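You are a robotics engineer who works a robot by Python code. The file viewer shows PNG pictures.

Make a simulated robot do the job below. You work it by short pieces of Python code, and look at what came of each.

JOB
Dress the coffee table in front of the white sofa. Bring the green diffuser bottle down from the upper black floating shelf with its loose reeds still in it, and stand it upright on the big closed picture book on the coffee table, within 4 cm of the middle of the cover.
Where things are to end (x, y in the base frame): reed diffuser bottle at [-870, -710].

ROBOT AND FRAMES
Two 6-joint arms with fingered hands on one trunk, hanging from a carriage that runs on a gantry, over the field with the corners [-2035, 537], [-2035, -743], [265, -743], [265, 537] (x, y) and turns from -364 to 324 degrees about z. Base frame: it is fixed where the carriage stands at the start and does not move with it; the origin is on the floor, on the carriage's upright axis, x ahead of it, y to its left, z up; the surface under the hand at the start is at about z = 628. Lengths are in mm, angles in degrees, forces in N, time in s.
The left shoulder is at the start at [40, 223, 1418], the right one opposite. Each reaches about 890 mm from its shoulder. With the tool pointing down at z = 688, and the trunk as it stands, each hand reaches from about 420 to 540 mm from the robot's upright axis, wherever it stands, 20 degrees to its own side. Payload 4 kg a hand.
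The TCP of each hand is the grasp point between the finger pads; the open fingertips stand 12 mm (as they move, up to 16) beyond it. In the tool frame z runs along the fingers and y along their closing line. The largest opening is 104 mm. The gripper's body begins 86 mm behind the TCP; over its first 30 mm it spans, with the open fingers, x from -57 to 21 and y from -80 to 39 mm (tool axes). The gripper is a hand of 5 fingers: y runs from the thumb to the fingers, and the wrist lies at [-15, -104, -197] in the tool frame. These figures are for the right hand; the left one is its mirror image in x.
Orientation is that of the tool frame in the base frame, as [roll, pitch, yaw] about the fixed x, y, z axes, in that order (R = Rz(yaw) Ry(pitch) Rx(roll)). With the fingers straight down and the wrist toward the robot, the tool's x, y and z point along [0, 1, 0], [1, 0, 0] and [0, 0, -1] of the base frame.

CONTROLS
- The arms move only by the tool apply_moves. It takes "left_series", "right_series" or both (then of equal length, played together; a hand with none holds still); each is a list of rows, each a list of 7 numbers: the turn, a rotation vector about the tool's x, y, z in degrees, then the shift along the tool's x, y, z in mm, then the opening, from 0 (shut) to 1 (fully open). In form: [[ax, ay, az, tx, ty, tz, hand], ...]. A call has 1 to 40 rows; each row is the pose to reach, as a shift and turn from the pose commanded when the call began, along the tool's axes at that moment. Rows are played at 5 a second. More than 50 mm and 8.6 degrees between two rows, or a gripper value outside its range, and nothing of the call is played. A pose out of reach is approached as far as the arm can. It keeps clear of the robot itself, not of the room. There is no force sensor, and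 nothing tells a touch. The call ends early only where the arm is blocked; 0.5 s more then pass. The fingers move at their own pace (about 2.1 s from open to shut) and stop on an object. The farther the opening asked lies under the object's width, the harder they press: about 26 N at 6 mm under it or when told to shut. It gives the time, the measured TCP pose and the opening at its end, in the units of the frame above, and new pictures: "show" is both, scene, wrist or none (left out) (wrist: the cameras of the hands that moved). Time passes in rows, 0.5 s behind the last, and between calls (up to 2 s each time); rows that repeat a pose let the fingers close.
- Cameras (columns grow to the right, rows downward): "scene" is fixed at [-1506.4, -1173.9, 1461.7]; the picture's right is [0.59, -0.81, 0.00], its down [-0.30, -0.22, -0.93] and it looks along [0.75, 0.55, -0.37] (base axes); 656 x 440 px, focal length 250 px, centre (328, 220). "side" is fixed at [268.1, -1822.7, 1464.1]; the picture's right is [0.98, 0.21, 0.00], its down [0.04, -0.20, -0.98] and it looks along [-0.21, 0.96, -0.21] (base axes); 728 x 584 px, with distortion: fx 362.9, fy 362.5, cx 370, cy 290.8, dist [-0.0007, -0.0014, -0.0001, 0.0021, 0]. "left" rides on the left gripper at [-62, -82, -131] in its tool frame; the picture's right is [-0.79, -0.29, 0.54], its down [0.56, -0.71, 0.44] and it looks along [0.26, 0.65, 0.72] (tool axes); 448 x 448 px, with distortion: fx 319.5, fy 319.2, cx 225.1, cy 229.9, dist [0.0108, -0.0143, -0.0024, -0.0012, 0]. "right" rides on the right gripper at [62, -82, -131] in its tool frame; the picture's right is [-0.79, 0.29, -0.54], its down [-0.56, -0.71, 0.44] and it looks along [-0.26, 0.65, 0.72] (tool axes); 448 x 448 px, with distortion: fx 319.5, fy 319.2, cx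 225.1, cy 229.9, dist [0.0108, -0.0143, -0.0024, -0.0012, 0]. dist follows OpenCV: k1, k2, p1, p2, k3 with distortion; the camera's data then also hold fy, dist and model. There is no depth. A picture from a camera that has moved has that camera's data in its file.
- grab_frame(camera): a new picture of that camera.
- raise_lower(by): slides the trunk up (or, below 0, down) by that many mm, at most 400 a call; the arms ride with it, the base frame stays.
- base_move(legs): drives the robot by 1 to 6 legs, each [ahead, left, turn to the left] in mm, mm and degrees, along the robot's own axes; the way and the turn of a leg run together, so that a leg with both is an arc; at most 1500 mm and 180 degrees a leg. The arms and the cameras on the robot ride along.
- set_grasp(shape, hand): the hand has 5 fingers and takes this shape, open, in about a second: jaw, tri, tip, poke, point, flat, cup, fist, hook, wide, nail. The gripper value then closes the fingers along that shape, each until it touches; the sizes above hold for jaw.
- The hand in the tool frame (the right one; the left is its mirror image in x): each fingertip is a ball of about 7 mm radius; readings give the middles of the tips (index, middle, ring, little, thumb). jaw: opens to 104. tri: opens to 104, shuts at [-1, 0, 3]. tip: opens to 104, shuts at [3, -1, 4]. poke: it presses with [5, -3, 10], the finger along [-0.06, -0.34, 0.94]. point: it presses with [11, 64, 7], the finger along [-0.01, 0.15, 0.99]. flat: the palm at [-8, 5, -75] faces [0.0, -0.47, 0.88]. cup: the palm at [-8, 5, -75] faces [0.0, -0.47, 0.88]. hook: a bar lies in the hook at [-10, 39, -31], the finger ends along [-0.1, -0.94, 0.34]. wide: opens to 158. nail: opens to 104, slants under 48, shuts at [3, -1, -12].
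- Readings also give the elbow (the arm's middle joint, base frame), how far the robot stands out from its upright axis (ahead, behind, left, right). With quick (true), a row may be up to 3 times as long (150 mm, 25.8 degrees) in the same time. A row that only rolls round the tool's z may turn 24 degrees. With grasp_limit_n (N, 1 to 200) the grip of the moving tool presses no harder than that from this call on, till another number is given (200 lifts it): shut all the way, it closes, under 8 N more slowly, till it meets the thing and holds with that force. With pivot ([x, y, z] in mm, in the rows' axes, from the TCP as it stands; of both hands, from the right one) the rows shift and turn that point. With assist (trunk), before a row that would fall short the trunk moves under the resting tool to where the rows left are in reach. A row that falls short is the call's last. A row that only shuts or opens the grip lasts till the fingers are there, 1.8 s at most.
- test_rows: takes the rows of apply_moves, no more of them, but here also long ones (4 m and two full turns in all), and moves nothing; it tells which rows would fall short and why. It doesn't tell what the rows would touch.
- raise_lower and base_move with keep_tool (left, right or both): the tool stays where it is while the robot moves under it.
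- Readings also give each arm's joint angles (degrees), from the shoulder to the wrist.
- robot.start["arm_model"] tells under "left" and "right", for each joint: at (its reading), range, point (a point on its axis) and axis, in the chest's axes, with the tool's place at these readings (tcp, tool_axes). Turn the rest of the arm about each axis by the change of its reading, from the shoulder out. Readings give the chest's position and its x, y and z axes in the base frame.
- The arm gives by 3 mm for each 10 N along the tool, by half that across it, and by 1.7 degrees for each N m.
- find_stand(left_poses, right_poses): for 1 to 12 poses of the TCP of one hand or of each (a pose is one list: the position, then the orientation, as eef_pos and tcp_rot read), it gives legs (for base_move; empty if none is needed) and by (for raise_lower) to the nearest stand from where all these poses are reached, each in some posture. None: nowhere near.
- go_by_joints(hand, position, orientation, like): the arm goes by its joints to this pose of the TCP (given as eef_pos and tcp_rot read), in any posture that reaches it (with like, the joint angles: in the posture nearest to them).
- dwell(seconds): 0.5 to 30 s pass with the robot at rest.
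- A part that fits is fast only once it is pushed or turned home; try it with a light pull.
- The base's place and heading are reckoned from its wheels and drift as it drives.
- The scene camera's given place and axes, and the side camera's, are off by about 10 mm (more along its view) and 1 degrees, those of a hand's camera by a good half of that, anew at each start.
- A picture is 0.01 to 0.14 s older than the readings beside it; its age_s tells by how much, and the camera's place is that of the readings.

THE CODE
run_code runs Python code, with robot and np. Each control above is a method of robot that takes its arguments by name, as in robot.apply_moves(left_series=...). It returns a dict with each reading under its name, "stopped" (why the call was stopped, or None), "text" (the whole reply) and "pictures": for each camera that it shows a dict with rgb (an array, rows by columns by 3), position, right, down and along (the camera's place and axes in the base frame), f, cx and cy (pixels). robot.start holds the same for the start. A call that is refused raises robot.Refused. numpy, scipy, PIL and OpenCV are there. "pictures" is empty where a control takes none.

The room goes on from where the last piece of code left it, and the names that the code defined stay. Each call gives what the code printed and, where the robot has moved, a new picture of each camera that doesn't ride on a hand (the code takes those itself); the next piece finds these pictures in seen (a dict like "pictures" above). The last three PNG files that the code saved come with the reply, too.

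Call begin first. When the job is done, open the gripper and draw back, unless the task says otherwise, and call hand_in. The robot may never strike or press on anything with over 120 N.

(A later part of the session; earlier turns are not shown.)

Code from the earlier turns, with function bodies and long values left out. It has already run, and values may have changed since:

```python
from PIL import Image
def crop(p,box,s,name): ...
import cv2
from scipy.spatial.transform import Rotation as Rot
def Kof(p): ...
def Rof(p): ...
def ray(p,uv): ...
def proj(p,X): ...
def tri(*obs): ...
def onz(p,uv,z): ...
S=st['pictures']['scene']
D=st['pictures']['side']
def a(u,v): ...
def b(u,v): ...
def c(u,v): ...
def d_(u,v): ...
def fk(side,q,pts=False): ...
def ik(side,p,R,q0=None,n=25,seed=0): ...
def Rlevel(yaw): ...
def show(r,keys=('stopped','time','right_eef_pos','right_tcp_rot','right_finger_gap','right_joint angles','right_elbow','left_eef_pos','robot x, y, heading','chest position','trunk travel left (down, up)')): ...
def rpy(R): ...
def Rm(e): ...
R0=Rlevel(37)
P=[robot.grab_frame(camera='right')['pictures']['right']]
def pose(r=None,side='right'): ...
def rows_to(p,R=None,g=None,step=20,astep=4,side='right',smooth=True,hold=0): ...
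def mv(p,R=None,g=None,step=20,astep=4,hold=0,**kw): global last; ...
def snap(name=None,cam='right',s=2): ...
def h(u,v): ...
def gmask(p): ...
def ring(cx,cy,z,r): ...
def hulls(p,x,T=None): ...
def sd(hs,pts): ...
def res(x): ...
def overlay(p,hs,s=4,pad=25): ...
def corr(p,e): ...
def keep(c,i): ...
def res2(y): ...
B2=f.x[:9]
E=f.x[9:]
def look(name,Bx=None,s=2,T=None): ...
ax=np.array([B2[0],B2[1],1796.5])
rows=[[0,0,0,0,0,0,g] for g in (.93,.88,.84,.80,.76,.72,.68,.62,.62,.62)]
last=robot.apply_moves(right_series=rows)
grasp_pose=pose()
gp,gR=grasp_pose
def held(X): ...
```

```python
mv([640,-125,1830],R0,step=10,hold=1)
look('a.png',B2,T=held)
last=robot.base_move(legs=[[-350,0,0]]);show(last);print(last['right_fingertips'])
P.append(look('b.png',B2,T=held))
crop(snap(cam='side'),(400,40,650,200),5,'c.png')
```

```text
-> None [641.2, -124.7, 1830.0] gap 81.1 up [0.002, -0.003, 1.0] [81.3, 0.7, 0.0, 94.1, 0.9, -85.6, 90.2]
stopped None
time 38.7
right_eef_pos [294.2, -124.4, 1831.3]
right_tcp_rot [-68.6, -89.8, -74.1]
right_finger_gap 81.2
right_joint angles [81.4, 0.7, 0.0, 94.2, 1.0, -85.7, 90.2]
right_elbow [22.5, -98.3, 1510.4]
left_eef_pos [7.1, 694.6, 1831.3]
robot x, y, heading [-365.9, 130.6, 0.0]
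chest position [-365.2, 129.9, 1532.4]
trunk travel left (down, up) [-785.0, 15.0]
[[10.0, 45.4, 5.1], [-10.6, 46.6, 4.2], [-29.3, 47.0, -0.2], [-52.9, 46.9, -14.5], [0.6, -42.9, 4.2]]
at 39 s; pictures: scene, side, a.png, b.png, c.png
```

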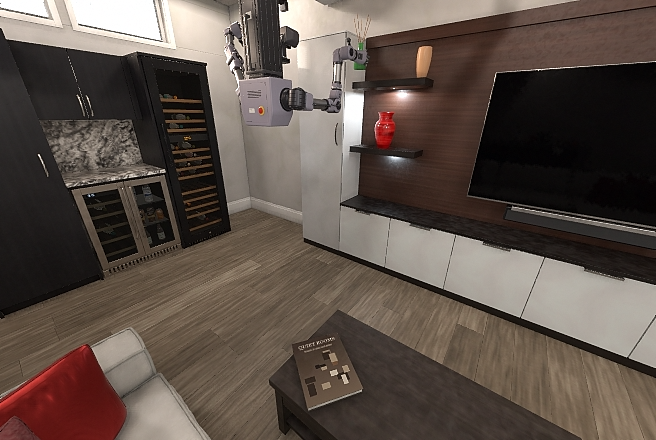

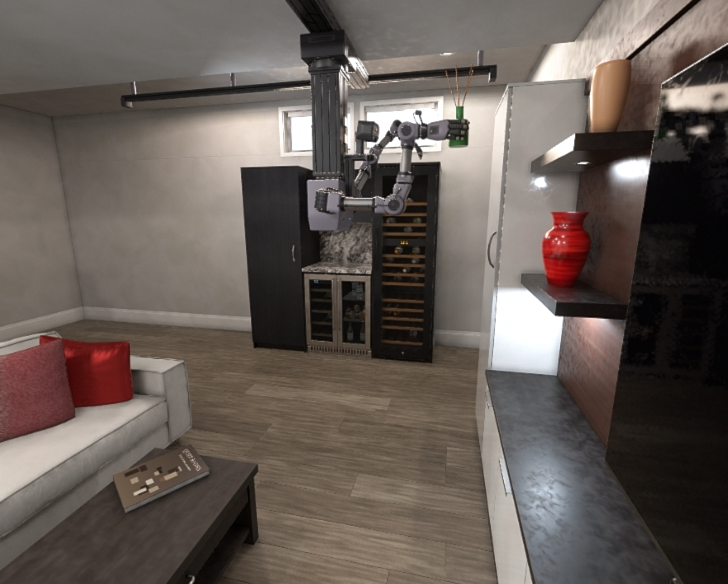

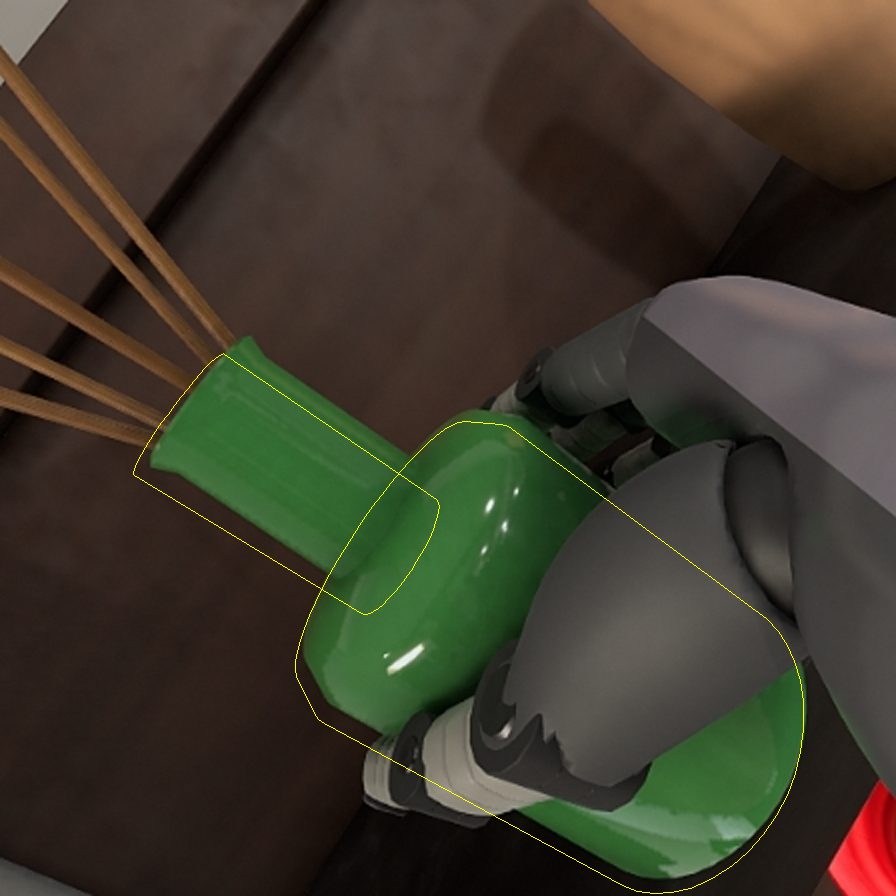

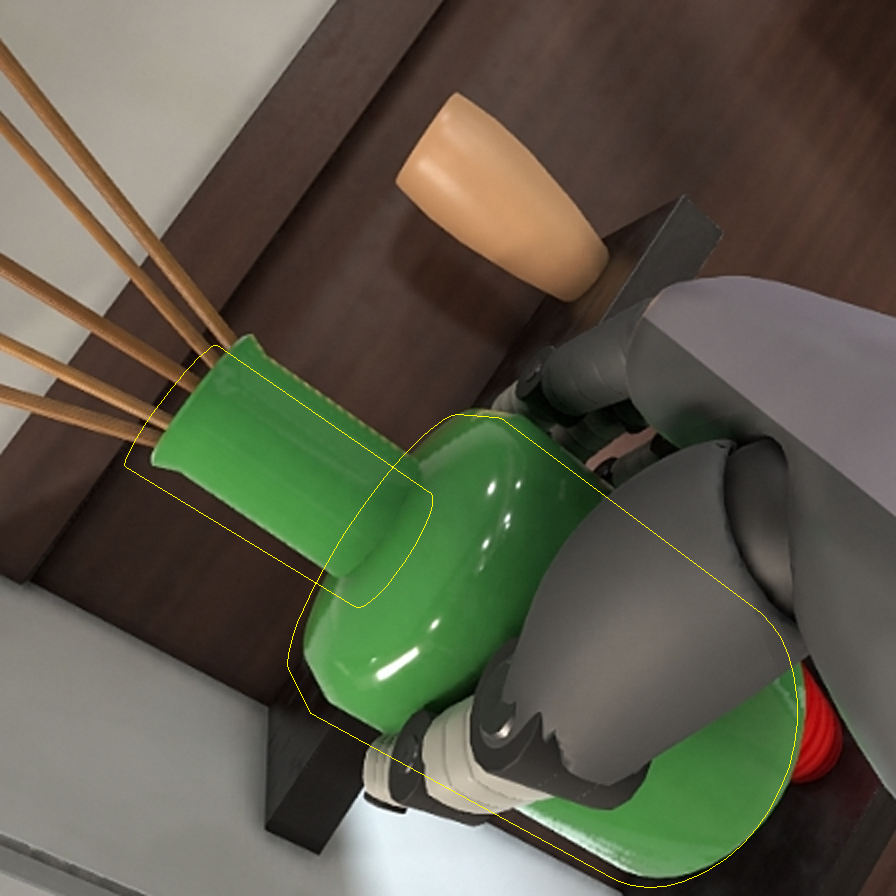

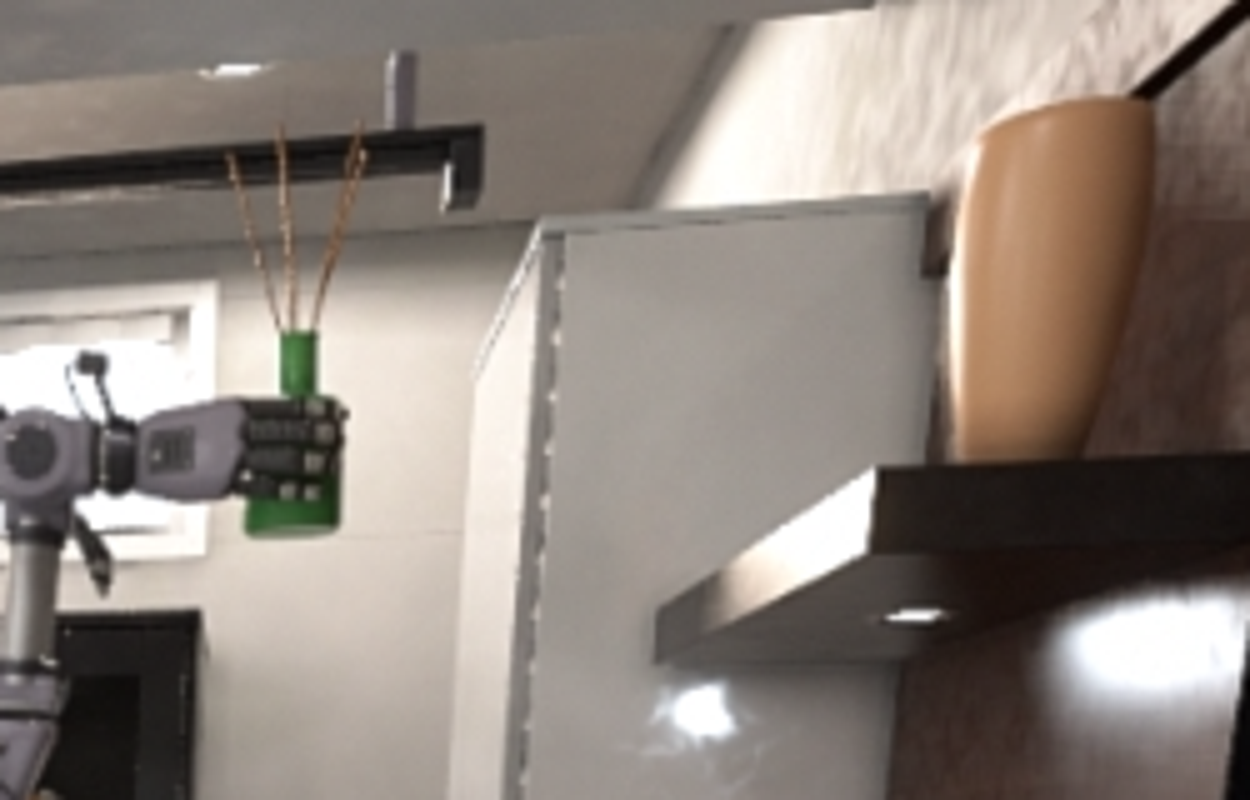

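```python
CAL=[]
def cal():
    T_,R_=pose();CAL.append((T_,R_,snap(cam='scene'),snap(cam='side')))
cal()
print('sofa arm corner',tri((S,(131,327)),(D,(183,361))))
T_,_=pose()
tgt=np.array([T_[0]+20,T_[1],T_[2]-300])
t=robot.test_rows(right_series=rows_to(tgt,R0,step=18));print(t['text'][:300])
mv(tgt,R0,step=18,hold=1);cal()
last=robot.raise_lower(by=-300);show(last);cal()
P.append(look('a.png',B2,T=held))
```

```text
sofa arm corner (array([-1337.1,    28.4,   581.2]), [31.3, 31.3])
every row is in reach
right fingertips at the last pose, as now bent (base frame): [[346.0, -158.0, 1541.0], [346.0, -159.0, 1521.0], [343.0, -162.0, 1501.0], [332.0, -170.0, 1478.0], [292.0, -87.0, 1531.0]]
-> None [314.0, -123.6, 1531.0] gap 81.6 up [0.001, -0.003, 1.0] [36.0, 0.9, 0.0, 111.4, 0.9, -57.5, 90.5]
stopped None
time 49.1
right_eef_pos [313.0, -124.9, 1231.3]
right_tcp_rot [-68.6, -89.8, -74.1]
right_finger_gap 79.5
right_joint angles [36.0, 1.1, 0.0, 111.5, 1.0, -57.5, 90.5]
right_elbow [-98.6, -101.6, 970.8]
left_eef_pos [5.4, 694.0, 1532.6]
robot x, y, heading [-366.0, 130.6, 0.0]
chest position [-364.2, 130.5, 1232.9]
trunk travel left (down, up) [-485.0, 315.0]
at 49 s; pictures: scene, side, a.png
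```

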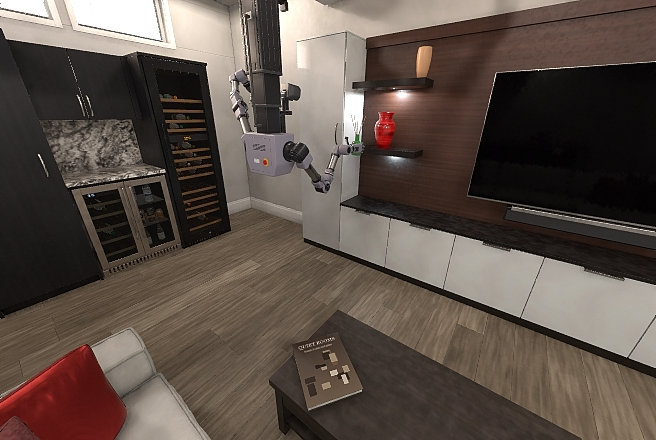

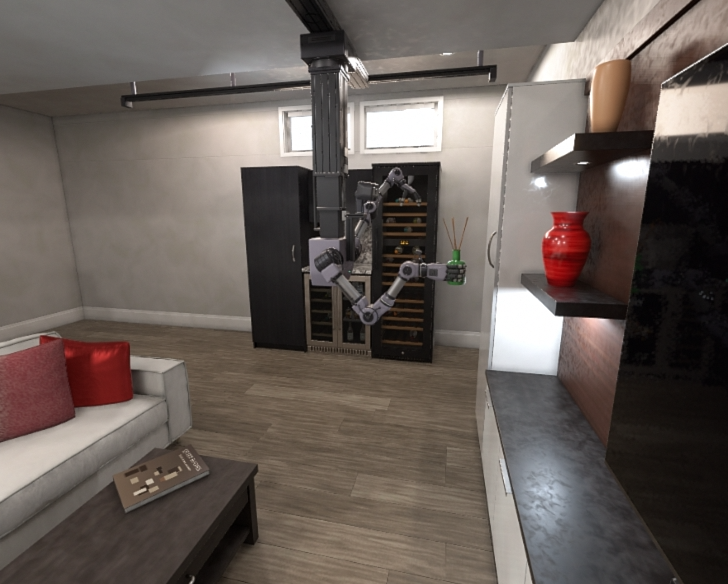

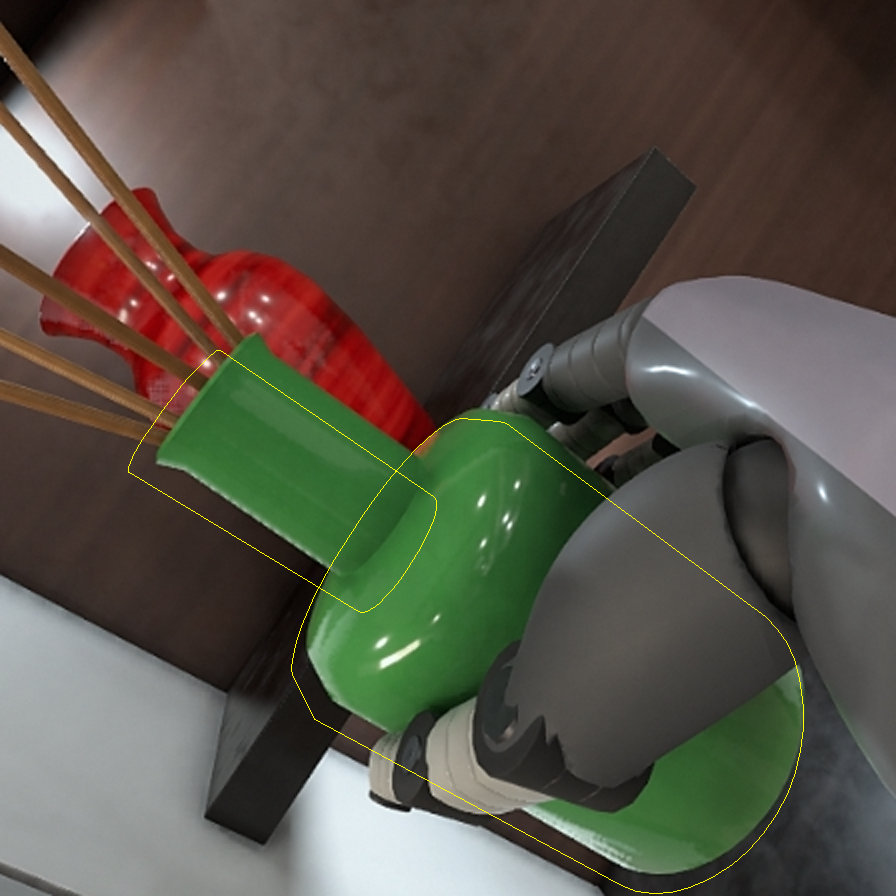

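```python
last=robot.base_move(legs=[[-254,70,0]]);cal()
last=robot.base_move(legs=[[0,0,-45]]);show(last);cal()
look('a.png',B2,T=held)
last=robot.base_move(legs=[[0,0,-45]]);show(last);cal()
P.append(look('b.png',B2,T=held))
L=[snap('c.png',cam='left')]
```

```text
stopped None
time 54.6
right_eef_pos [-315.5, -456.8, 1230.9]
right_tcp_rot [-56.3, -89.8, -131.7]
right_finger_gap 79.6
right_joint angles [35.9, 0.6, 0.0, 111.3, 0.2, -57.3, 90.6]
right_elbow [-589.1, -148.1, 974.6]
left_eef_pos [40.1, 342.2, 1532.9]
robot x, y, heading [-620.8, 200.5, -44.7]
chest position [-620.1, 202.4, 1233.5]
trunk travel left (down, up) [-486.0, 314.0]
stopped None
time 57.7
right_eef_pos [-867.9, -480.4, 1230.2]
right_tcp_rot [-79.8, -89.7, -152.9]
right_finger_gap 80.7
right_joint angles [35.9, 0.6, 0.0, 111.3, 0.2, -57.3, 90.6]
right_elbow [-842.0, -68.5, 971.6]
left_eef_pos [-52.1, -164.3, 1533.5]
robot x, y, heading [-619.1, 201.0, -89.5]
chest position [-619.9, 202.3, 1233.5]
trunk travel left (down, up) [-486.0, 314.0]
at 58 s; pictures: scene, side, a.png, b.png, c.png
```

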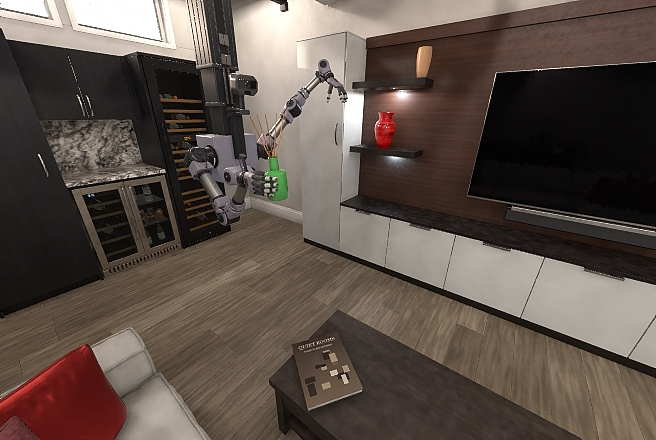

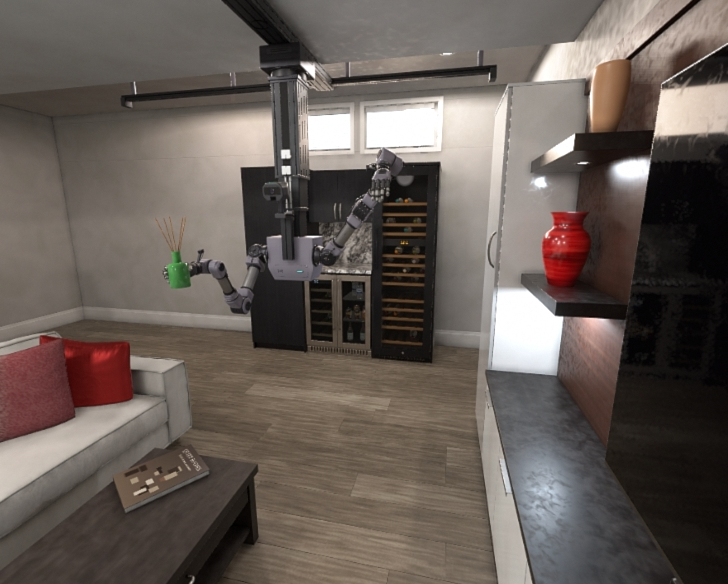

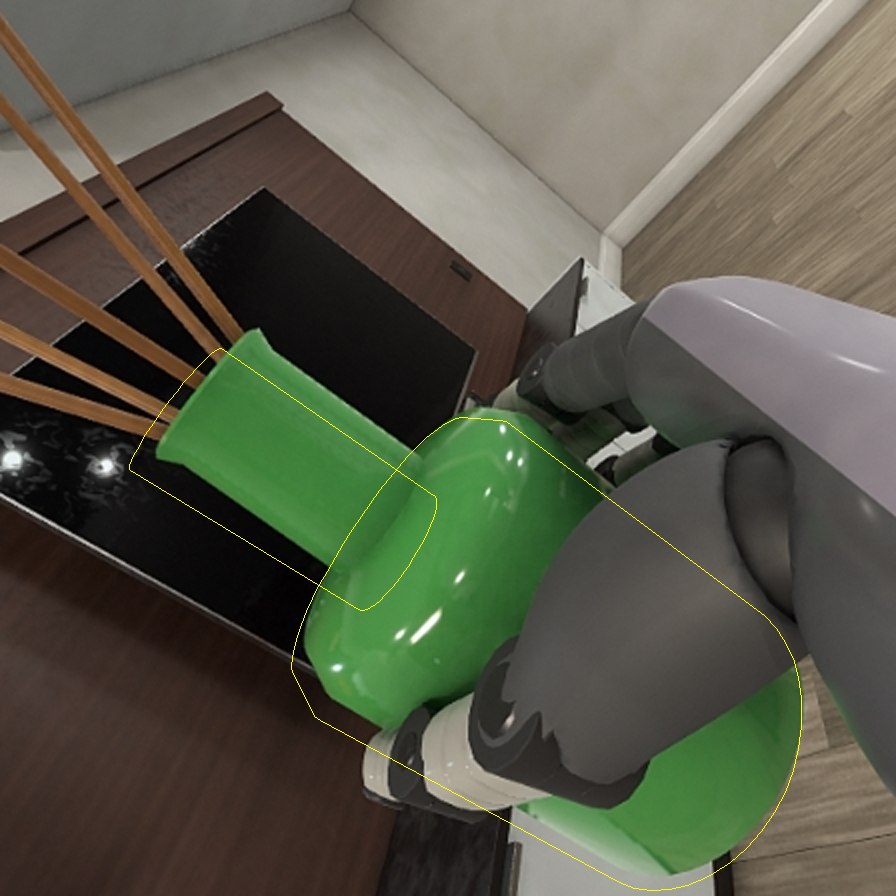

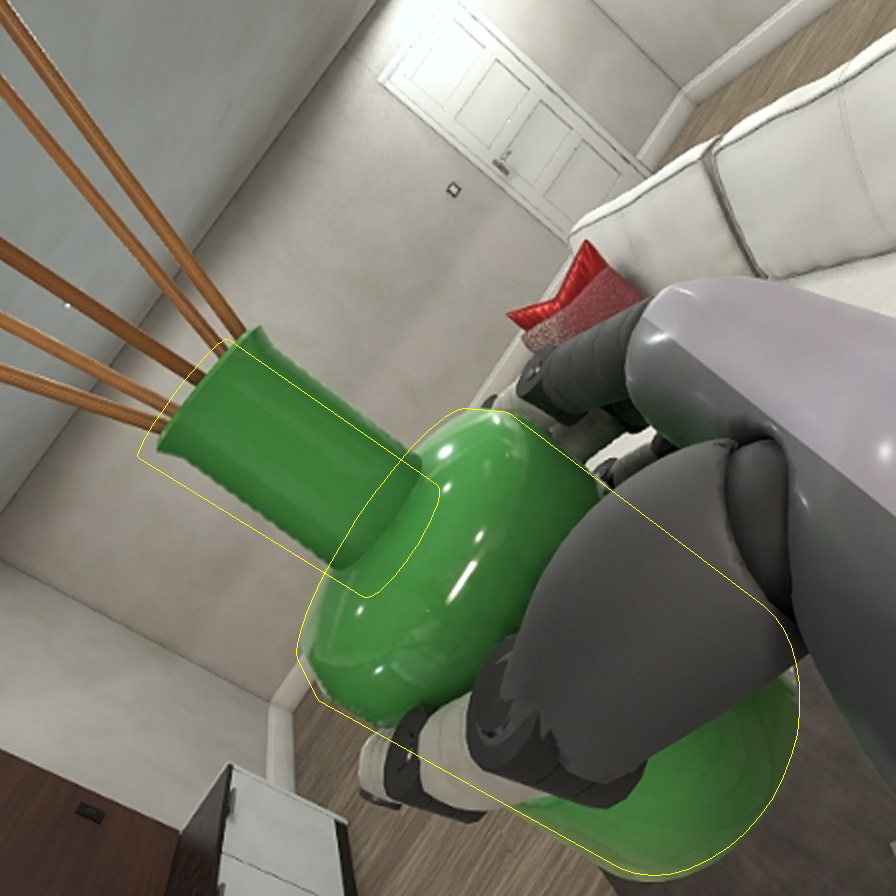

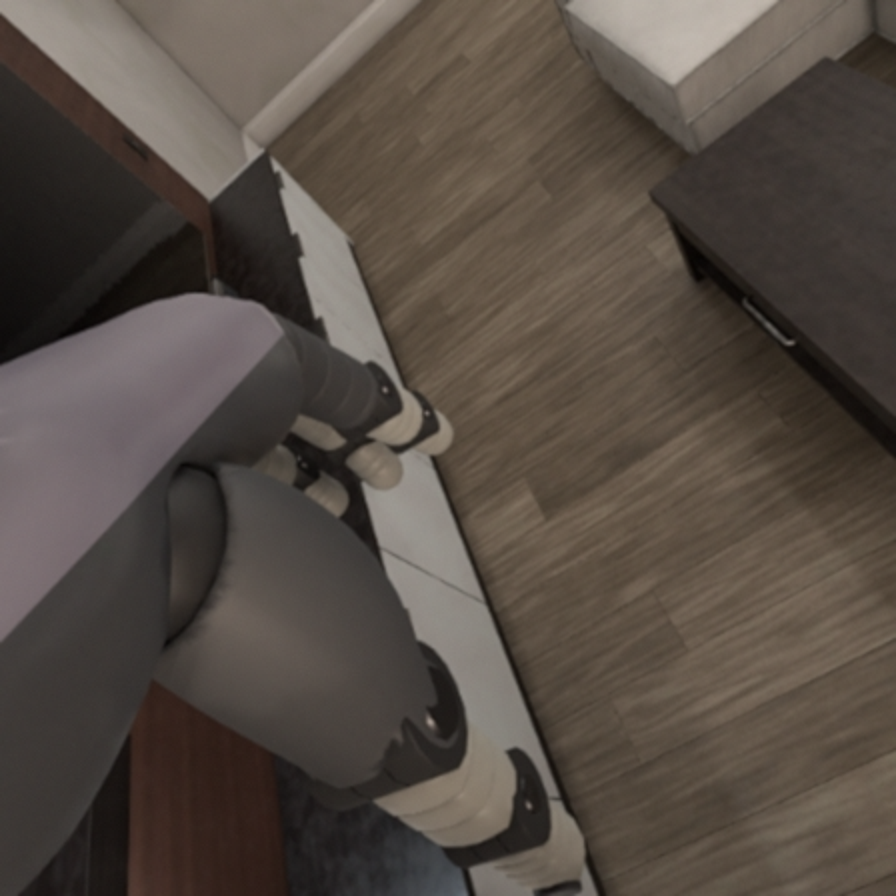

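```python
last=robot.raise_lower(by=-300);cal()
last=robot.raise_lower(by=-165);cal()
last=robot.base_move(legs=[[228,0,0]]);show(last);cal();print(last['right_fingertips'])
P.append(look('a.png',B2,T=held))
crop(CAL[-1][2],(250,230,410,430),5,'b.png')
crop(CAL[-1][3],(80,310,280,530),5,'c.png')
```

```text
stopped None
time 66.8
right_eef_pos [-864.7, -706.9, 765.0]
right_tcp_rot [-98.2, -89.7, -134.5]
right_finger_gap 79.5
right_joint angles [35.8, 0.7, 0.0, 111.3, 0.2, -57.2, 90.6]
right_elbow [-843.6, -294.2, 504.5]
left_eef_pos [-49.4, -389.9, 1068.1]
robot x, y, heading [-614.8, -21.2, -89.6]
chest position [-616.0, -24.2, 769.1]
trunk travel left (down, up) [-22.0, 778.0]
[[10.4, 47.2, 3.8], [-10.2, 46.4, 4.3], [-30.3, 47.1, 0.6], [-53.0, 47.5, -13.3], [0.0, -41.4, 4.1]]
at 67 s; pictures: scene, side, a.png, b.png, c.png
```

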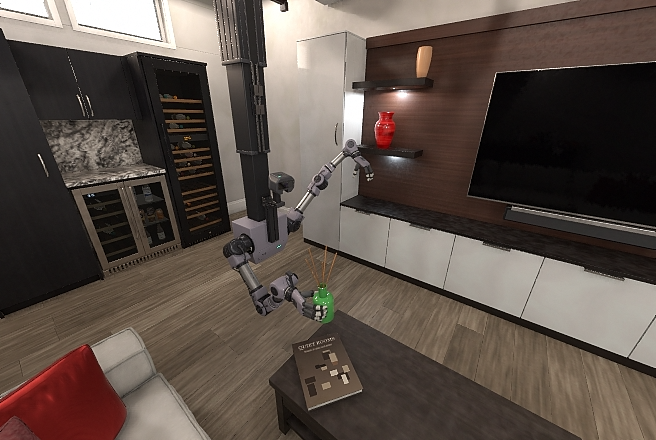

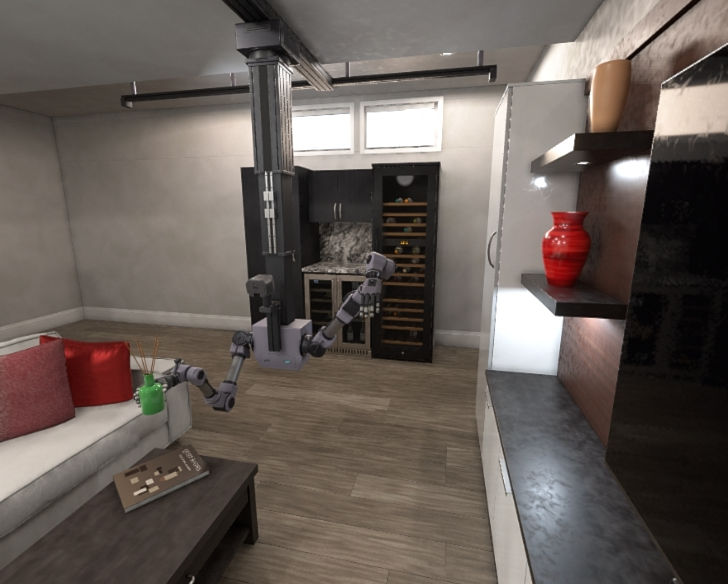

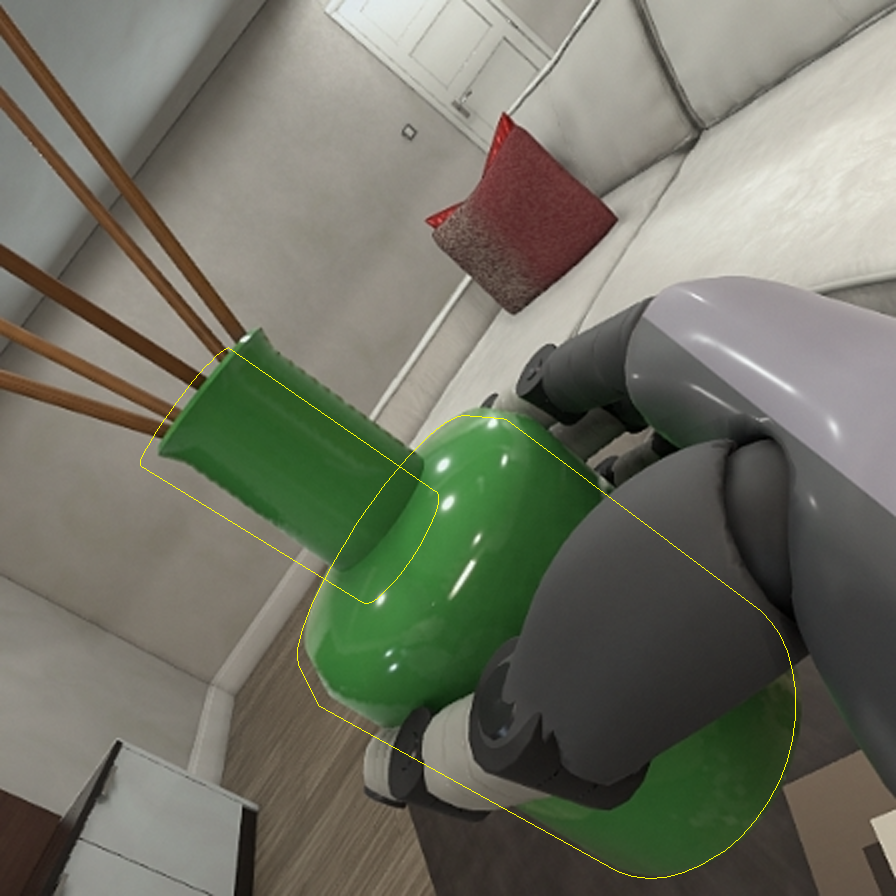

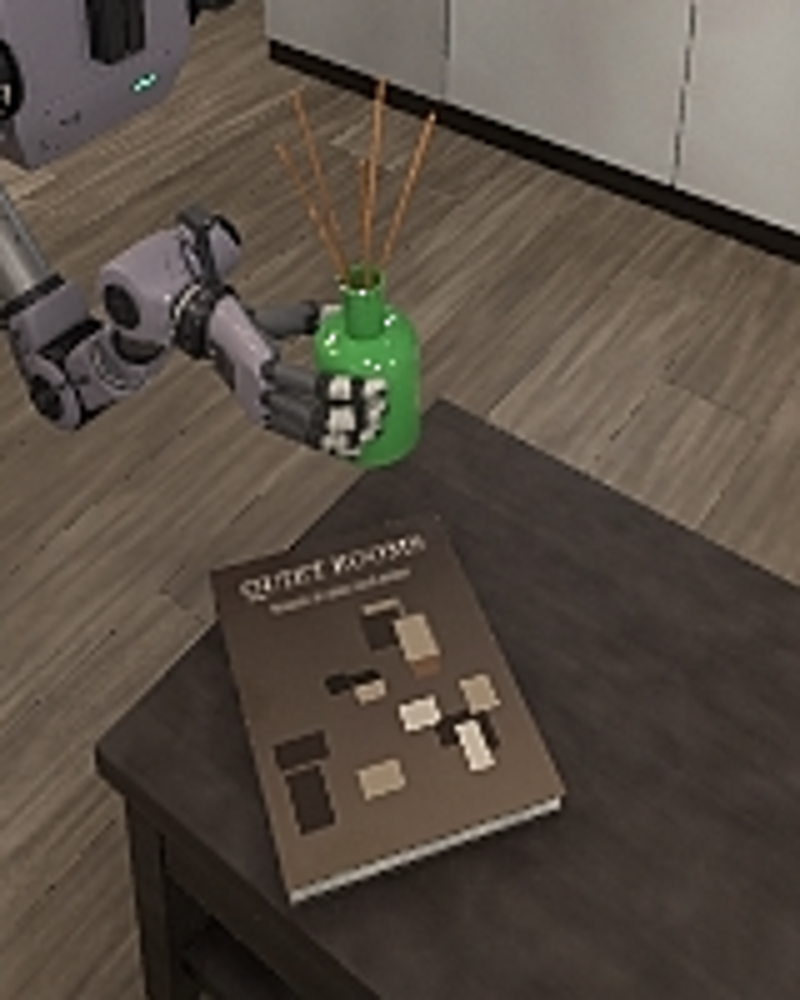

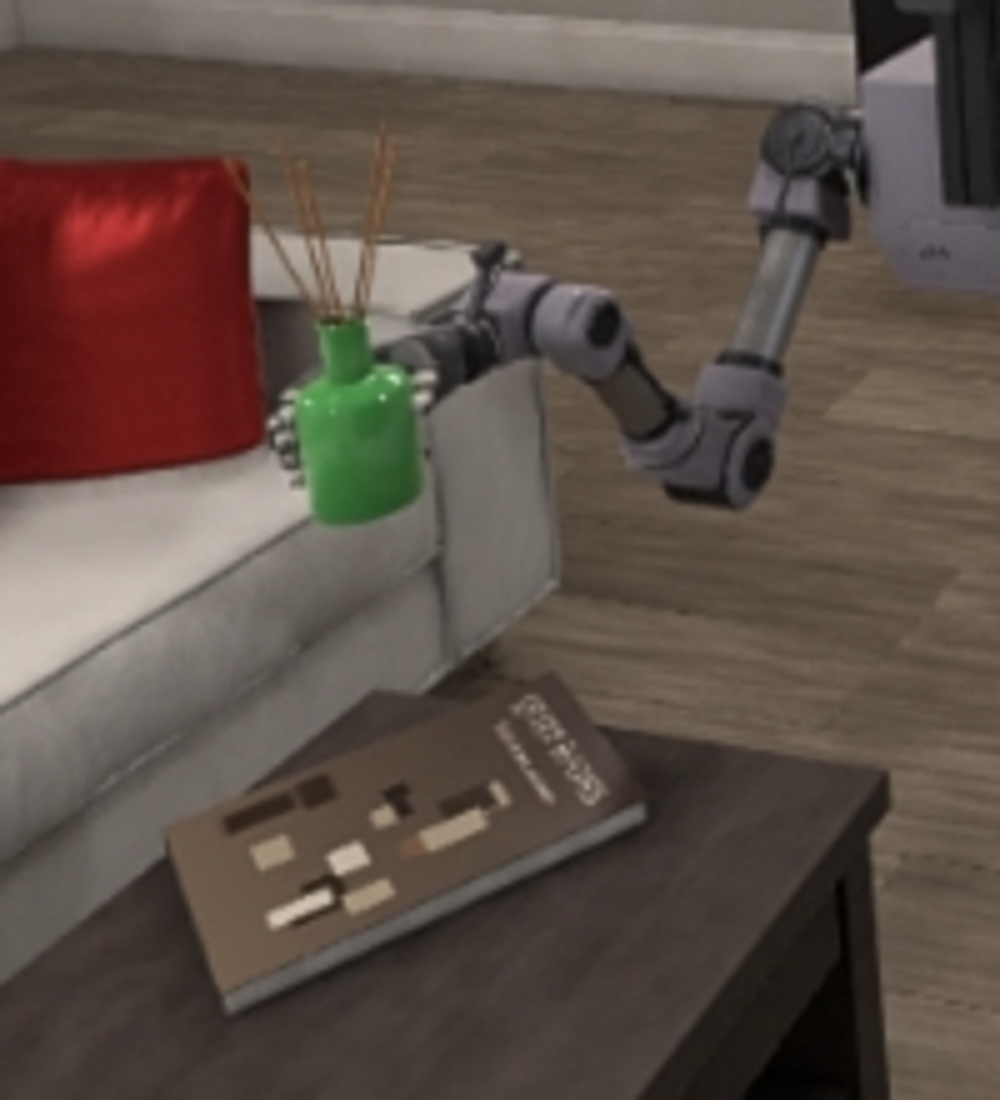

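```python
cp=np.array(last['chest position']);cR=np.array(last['chest axes']).T;print(cR.round(3).tolist())
vt=np.array([-.05,.68,.73]);vt/=np.linalg.norm(vt);camL=np.array([-62,-82,-131.])
def viewpose(cam,aim,roll):
    d=np.array(aim,float)-cam;d/=np.linalg.norm(d)
    u=np.array([0,0,1.]);u=u-d*(u@d);u/=np.linalg.norm(u)
    ut=np.array([-1.,0,0]);ut=ut-vt*(ut@vt);ut/=np.linalg.norm(ut)
    R=Rot.from_rotvec(d*np.radians(roll)).as_matrix()@np.array([d,u,np.cross(d,u)]).T@np.array([vt,ut,np.cross(vt,ut)])
    return np.array(cam,float)-R@camL,R
for cam in ([-450,-540,760],[-440,-600,600]):
  for roll in (-45,0,45,90,135):
    T_,R_=viewpose(np.array(cam,float),[-870,-710,480],roll)
    sol=ik('left',cR.T@(T_-cp),cR.T@R_,n=8)
    print(cam,roll,T_,[(np.round(s).astype(int).tolist(),np.round(cR@fk('left',s,True)[2][3]+cp).astype(int).tolist()) for s in sol])
```

```text
[[0.01, 1.0, -0.0], [-1.0, 0.01, -0.001], [-0.001, 0.0, 1.0]]
[-450, -540, 760] -45 [-579.4 -517.   657.8] [([33, 9, 0, 102, -112, 99, -85], [-339, -272, 500]), ([31, -3, 0, 124, 61, -112, 112], [-412, -267, 491])]
[-450, -540, 760] 0 [-544.2 -546.5  622.8] [([38, 1, 0, 110, 61, -111, 61], [-382, -296, 515])]
[-450, -540, 760] 45 [-522.3 -600.   622.5] [([48, -1, 0, 97, 53, -111, 11], [-394, -338, 561])]
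[-450, -540, 760] 90 [-526.7 -646.   657. ] [([57, 6, 0, 73, -128, 99, 133], [-354, -365, 608]), ([56, -6, 0, 92, 44, -110, -33], [-424, -362, 601])]
[-450, -540, 760] 135 [-554.7 -657.8  706.2] [([58, 1, 0, 81, -131, 99, 95], [-381, -371, 614]), ([57, -13, 0, 98, 38, -111, -73], [-465, -361, 612])]
[-440, -600, 600] -45 [-589.  -566.   533.8] [([27, 4, 0, 70, -100, 86, -125], [-365, -246, 478]), ([25, 1, 0, 95, 76, -90, 78], [-385, -236, 471])]
[-440, -600, 600] 0 [-568.5 -602.6  494.1] [([36, 2, 0, 77, 73, -91, 26], [-378, -288, 508])]
[-440, -600, 600] 45 [-554.1 -658.6  493.8] [([47, 1, 0, 65, 67, -88, -20], [-383, -333, 555])]
[-440, -600, 600] 90 [-554.2 -701.   533. ] [([53, 4, 0, 44, -110, 80, 100], [-363, -352, 584]), ([50, -1, 0, 69, 63, -86, -58], [-395, -345, 571])]
[-440, -600, 600] 135 [-568.7 -705.   588.7] [([48, 3, 0, 62, -111, 79, 68], [-373, -336, 560]), ([46, -4, 0, 85, 60, -86, -92], [-414, -329, 551])]
at 67 s; pictures: none, as the robot has not moved
```

```python
def mvl(p,R=None,step=30,astep=5,hold=1):
    global last
    last=robot.apply_moves(left_series=rows_to(p,R,1.0,step,astep,side='left',hold=hold))
    print('L->',last['stopped'],last['left_eef_pos'],last['left_joint angles'],'rgap',last['right_finger_gap'])
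T_,R_=viewpose(np.array([-340,-600,820.]),[-870,-750,500],0)
sol=ik('left',cR.T@(T_-cp),cR.T@R_,q0=[38,1,0,110,61,-105,61]);print(T_,sol)
last=robot.go_by_joints(hand='left',position=T_.tolist(),orientation=rpy(R_).tolist(),like=sol[0].tolist());show(last);print(last['left_joint angles'])
L=[snap('a.png',cam='left')]
```

```text
[-437.9 -597.3  685.3] [array([  54.1,   17.7,    0. ,   87.4,   80.2, -111.2,   52.4])]
Traceback (most recent call last):
  File "code20", line 8, in <module>
    last=robot.go_by_joints(hand='left',position=T_.tolist(),orientation=rpy(R_).tolist(),like=sol[0].tolist());show(last);print(last['left_joint angles'])
Refused: it found no way there; nothing moved
at 67 s; pictures: scene, side
```

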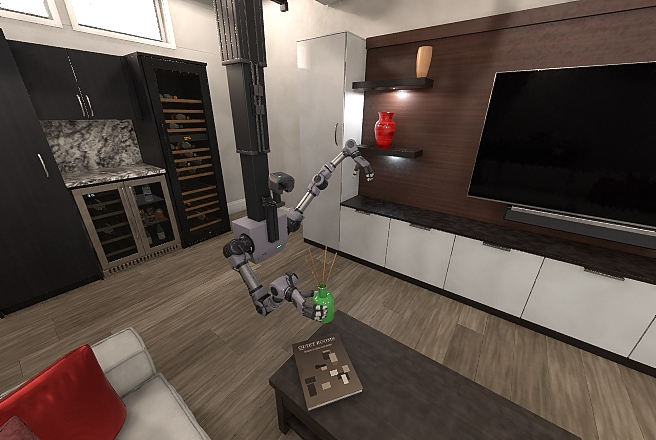

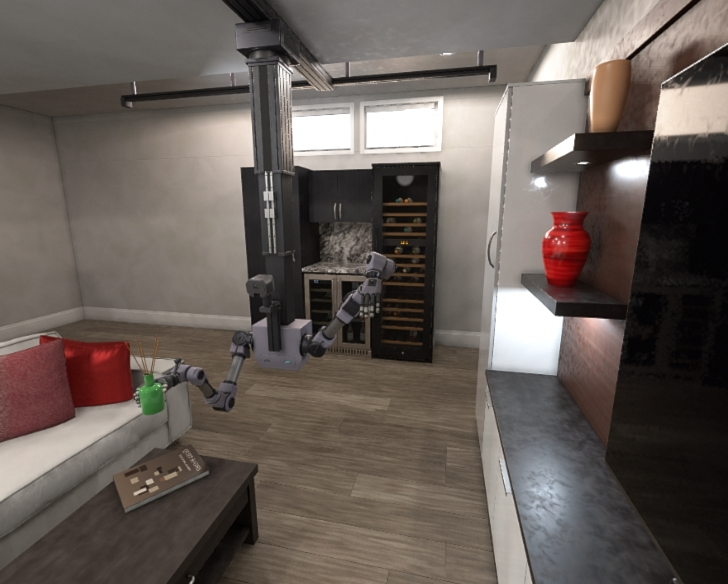

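```python
qa=np.array(last['left_joint angles'])
for roll in (60,90):
    T_,R_=viewpose(np.array([-340,-600,820.]),[-870,-750,500],roll)
    sol=ik('left',cR.T@(T_-cp),cR.T@R_,n=12);print(roll,T_,sol)
sol=ik('left',cR.T@(T_-cp),cR.T@R_,q0=[57,26,0,73,-110,99,133]);qb=sol[0]
for s in np.linspace(0,1,9):
    q=qa+(qb-qa)*s;t,Rr,Pp=fk('left',q,True);print(round(s,2),q,cR@t+cp,'wrist',cR@Pp[5]+cp,'elbow',cR@Pp[3]+cp)
```

```text
60 [-422.  -670.6  693.4] [array([  69.7,   10.7,    0. ,   65.9,   63. , -110.3,  -16.9])]
90 [-430.4 -697.8  720.1] [array([  73.8,    8. ,    0. ,   64.4,   59.2, -108.2,  -44.8])]
0.0 [-10.6 141.    0.   19.7 -25.9 104.2 142.3] [ -48.2 -390.1 1068.1] wrist [ -34.  -285.7 1265.4] elbow [-175.3 -139.1 1026.4]
0.12 [  0.3 125.2   0.   22.3 -37.8 103.8 138.7] [  57.5 -321.6  980.5] wrist [  92.8 -210.4 1171.4] elbow [-111.   -88.7  967.6]
0.25 [ 11.2 109.4   0.   24.8 -49.8 103.3 135.2] [ 112.2 -295.1  859.5] wrist [ 177.5 -182.2 1041.2] elbow [-67.8 -66.6 886.9]
0.38 [ 22.   93.5   0.   27.4 -61.7 102.9 131.6] [ 113.7 -319.4  735.3] wrist [ 212.9 -211.3  904.1] elbow [-48.9 -78.8 800.2]
0.5 [ 32.9  77.7   0.   29.9 -73.7 102.5 128.1] [  66.2 -388.   636.5] wrist [ 196.7 -292.5  791. ] elbow [ -55.7 -124.   724.1]
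0.62 [ 43.8  61.9   0.   32.5 -85.6 102.  124.5] [ -22.5 -482.8  583.2] wrist [ 131.2 -406.8  726.7] elbow [ -87.7 -193.1  673. ]
0.75 [ 54.7  46.1   0.   35.1 -97.5 101.6 121. ] [-142.  -580.7  583.4] wrist [  23.  -525.6  723.9] elbow [-142.6 -271.9  655.7]
0.88 [  65.6   30.2    0.    37.6 -109.5  101.2  117.4] [-281.4 -658.5  633.4] wrist [-117.4 -618.3  780.1] elbow [-216.4 -343.5  673.5]
1.0 [  76.4   14.4    0.    40.2 -121.4  100.7  113.9] [-430.4 -697.9  720.1] wrist [-277.6 -659.1  878.8] elbow [-303.6 -392.3  720.2]
at 67 s; pictures: none, as the robot has not moved
```

```python
for s in (.25,.5,.75,1):
    q=qa+(qb-qa)*s;q[3]+=10*np.sin(np.pi*s);t,Rr=fk('left',q)
    try:
        last=robot.go_by_joints(hand='left',position=(cR@t+cp).tolist(),orientation=rpy(cR@Rr).tolist(),like=q.tolist())
    except robot.Refused as e:
        print(s,'refused',e);break
    print(s,last['stopped'],last['time'],last['left_eef_pos'],last['left_joint angles'],last['right_eef_pos'],last['right_finger_gap'])
L=[snap('a.png',cam='left')]
look('b.png',B2,T=held)
```

```text
0.25 None 68.5 [86.0, -312.2, 852.9] [11.4, 109.3, 0.0, 31.7, -50.0, 103.4, 135.1] [-864.7, -707.4, 765.2] 79.5
0.5 None 70.1 [33.5, -406.5, 656.1] [32.1, 78.0, 0.0, 40.3, -73.1, 102.0, 128.0] [-864.3, -707.1, 764.9] 79.5
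0.75 None 71.8 [-153.9, -584.6, 609.1] [54.9, 46.1, 0.0, 41.9, -97.8, 102.0, 120.9] [-864.2, -707.2, 764.9] 79.5
1 None 73.5 [-429.1, -696.5, 720.1] [76.3, 14.5, 0.0, 40.5, -121.5, 100.7, 114.1] [-863.5, -704.7, 766.0] 78.9
at 73 s; pictures: scene, side, a.png, b.png
```

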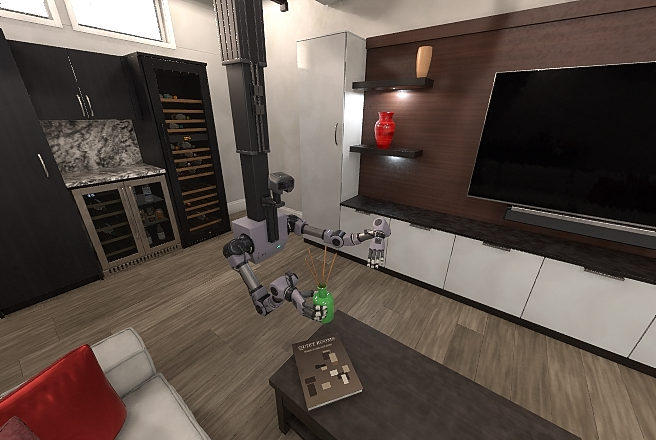

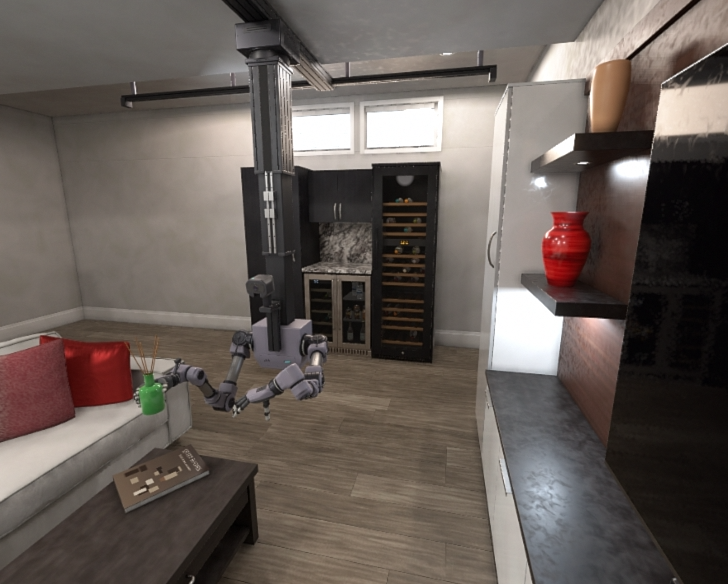

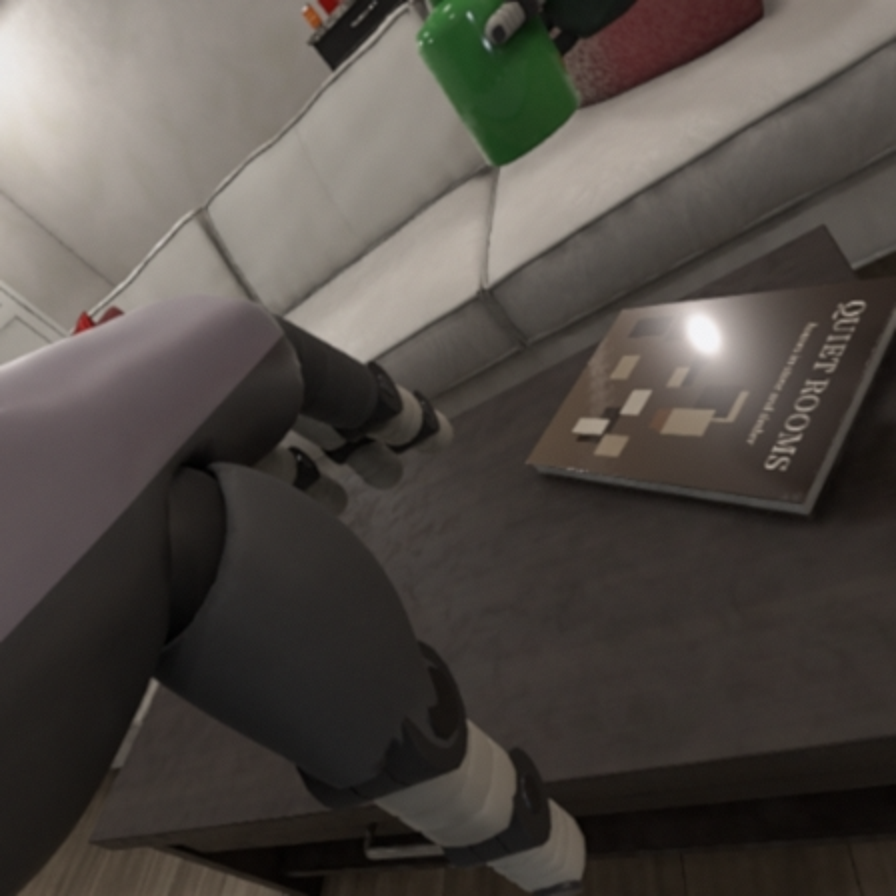

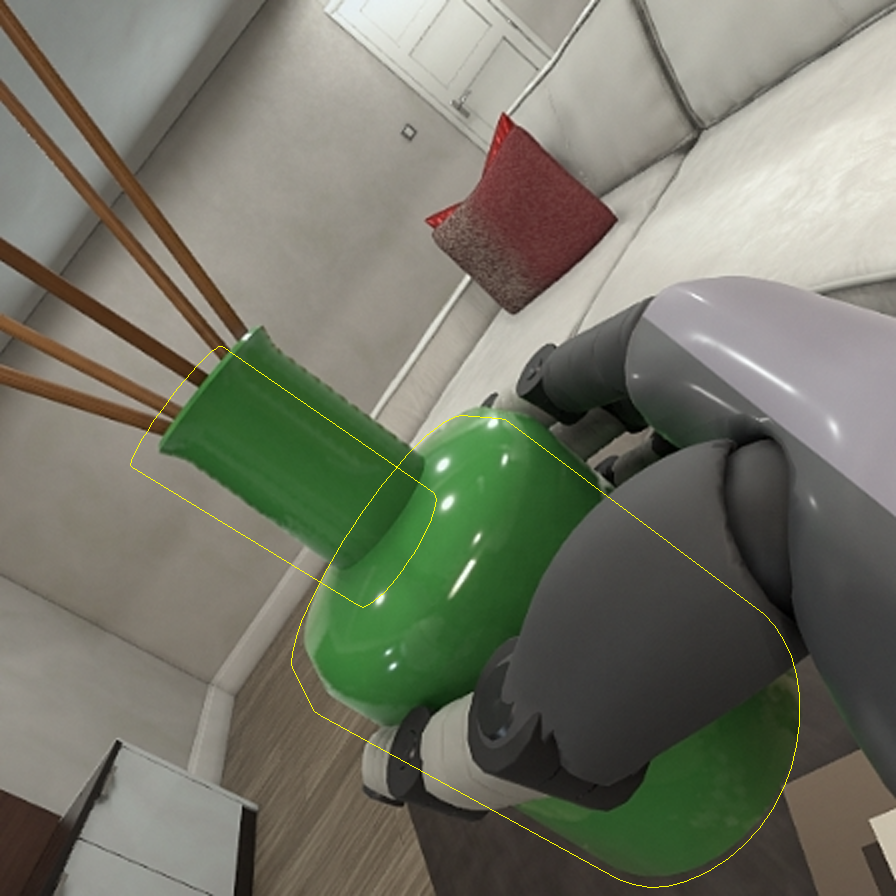

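```python
R1=Rlevel(37-89.6)
mv([-868,-712,620],R1,step=15,hold=1);cal()
T_,R_=viewpose(np.array([-450,-560,800.]),[-870,-710,450],90)
print(robot.test_rows(left_series=rows_to(T_,R_,1.0,30,5,side='left'))['text'][:200])
mvl(T_,R_);L.append(snap('a.png',cam='left'))
T_,R_=viewpose(np.array([-420,-610,600.]),[-870,-710,470],100)
print(T_,robot.test_rows(left_series=rows_to(T_,R_,1.0,30,5,side='left'))['text'][:400])
```

```text
-> None [-869.6, -714.5, 619.1] gap 79.0 up [-0.004, -0.004, 1.0] [21.2, 1.5, 0.0, 102.3, 0.5, -33.5, 91.1]
every row is in reach
left fingertips at the last pose, as now bent (base frame): [[-578.0, -671.0, 691.0], [-571.0, -691.0, 691.0], [-563.0, -710.0, 695.0], [-548.0, -729.0, 713.0], [-466.0, -639.0, 
L-> None [-519.8, -660.5, 685.5] [66.0, 4.7, 0.0, 63.4, -133.1, 104.6, 129.2] rgap 79.0
[-539.1 -711.8  543.6] every row is in reach
left fingertips at the last pose, as now bent (base frame): [[-592.0, -707.0, 569.0], [-589.0, -727.0, 572.0], [-583.0, -746.0, 579.0], [-566.0, -764.0, 597.0], [-490.0, -706.0, 512.0]]
at 79 s; pictures: scene, side, a.png
```

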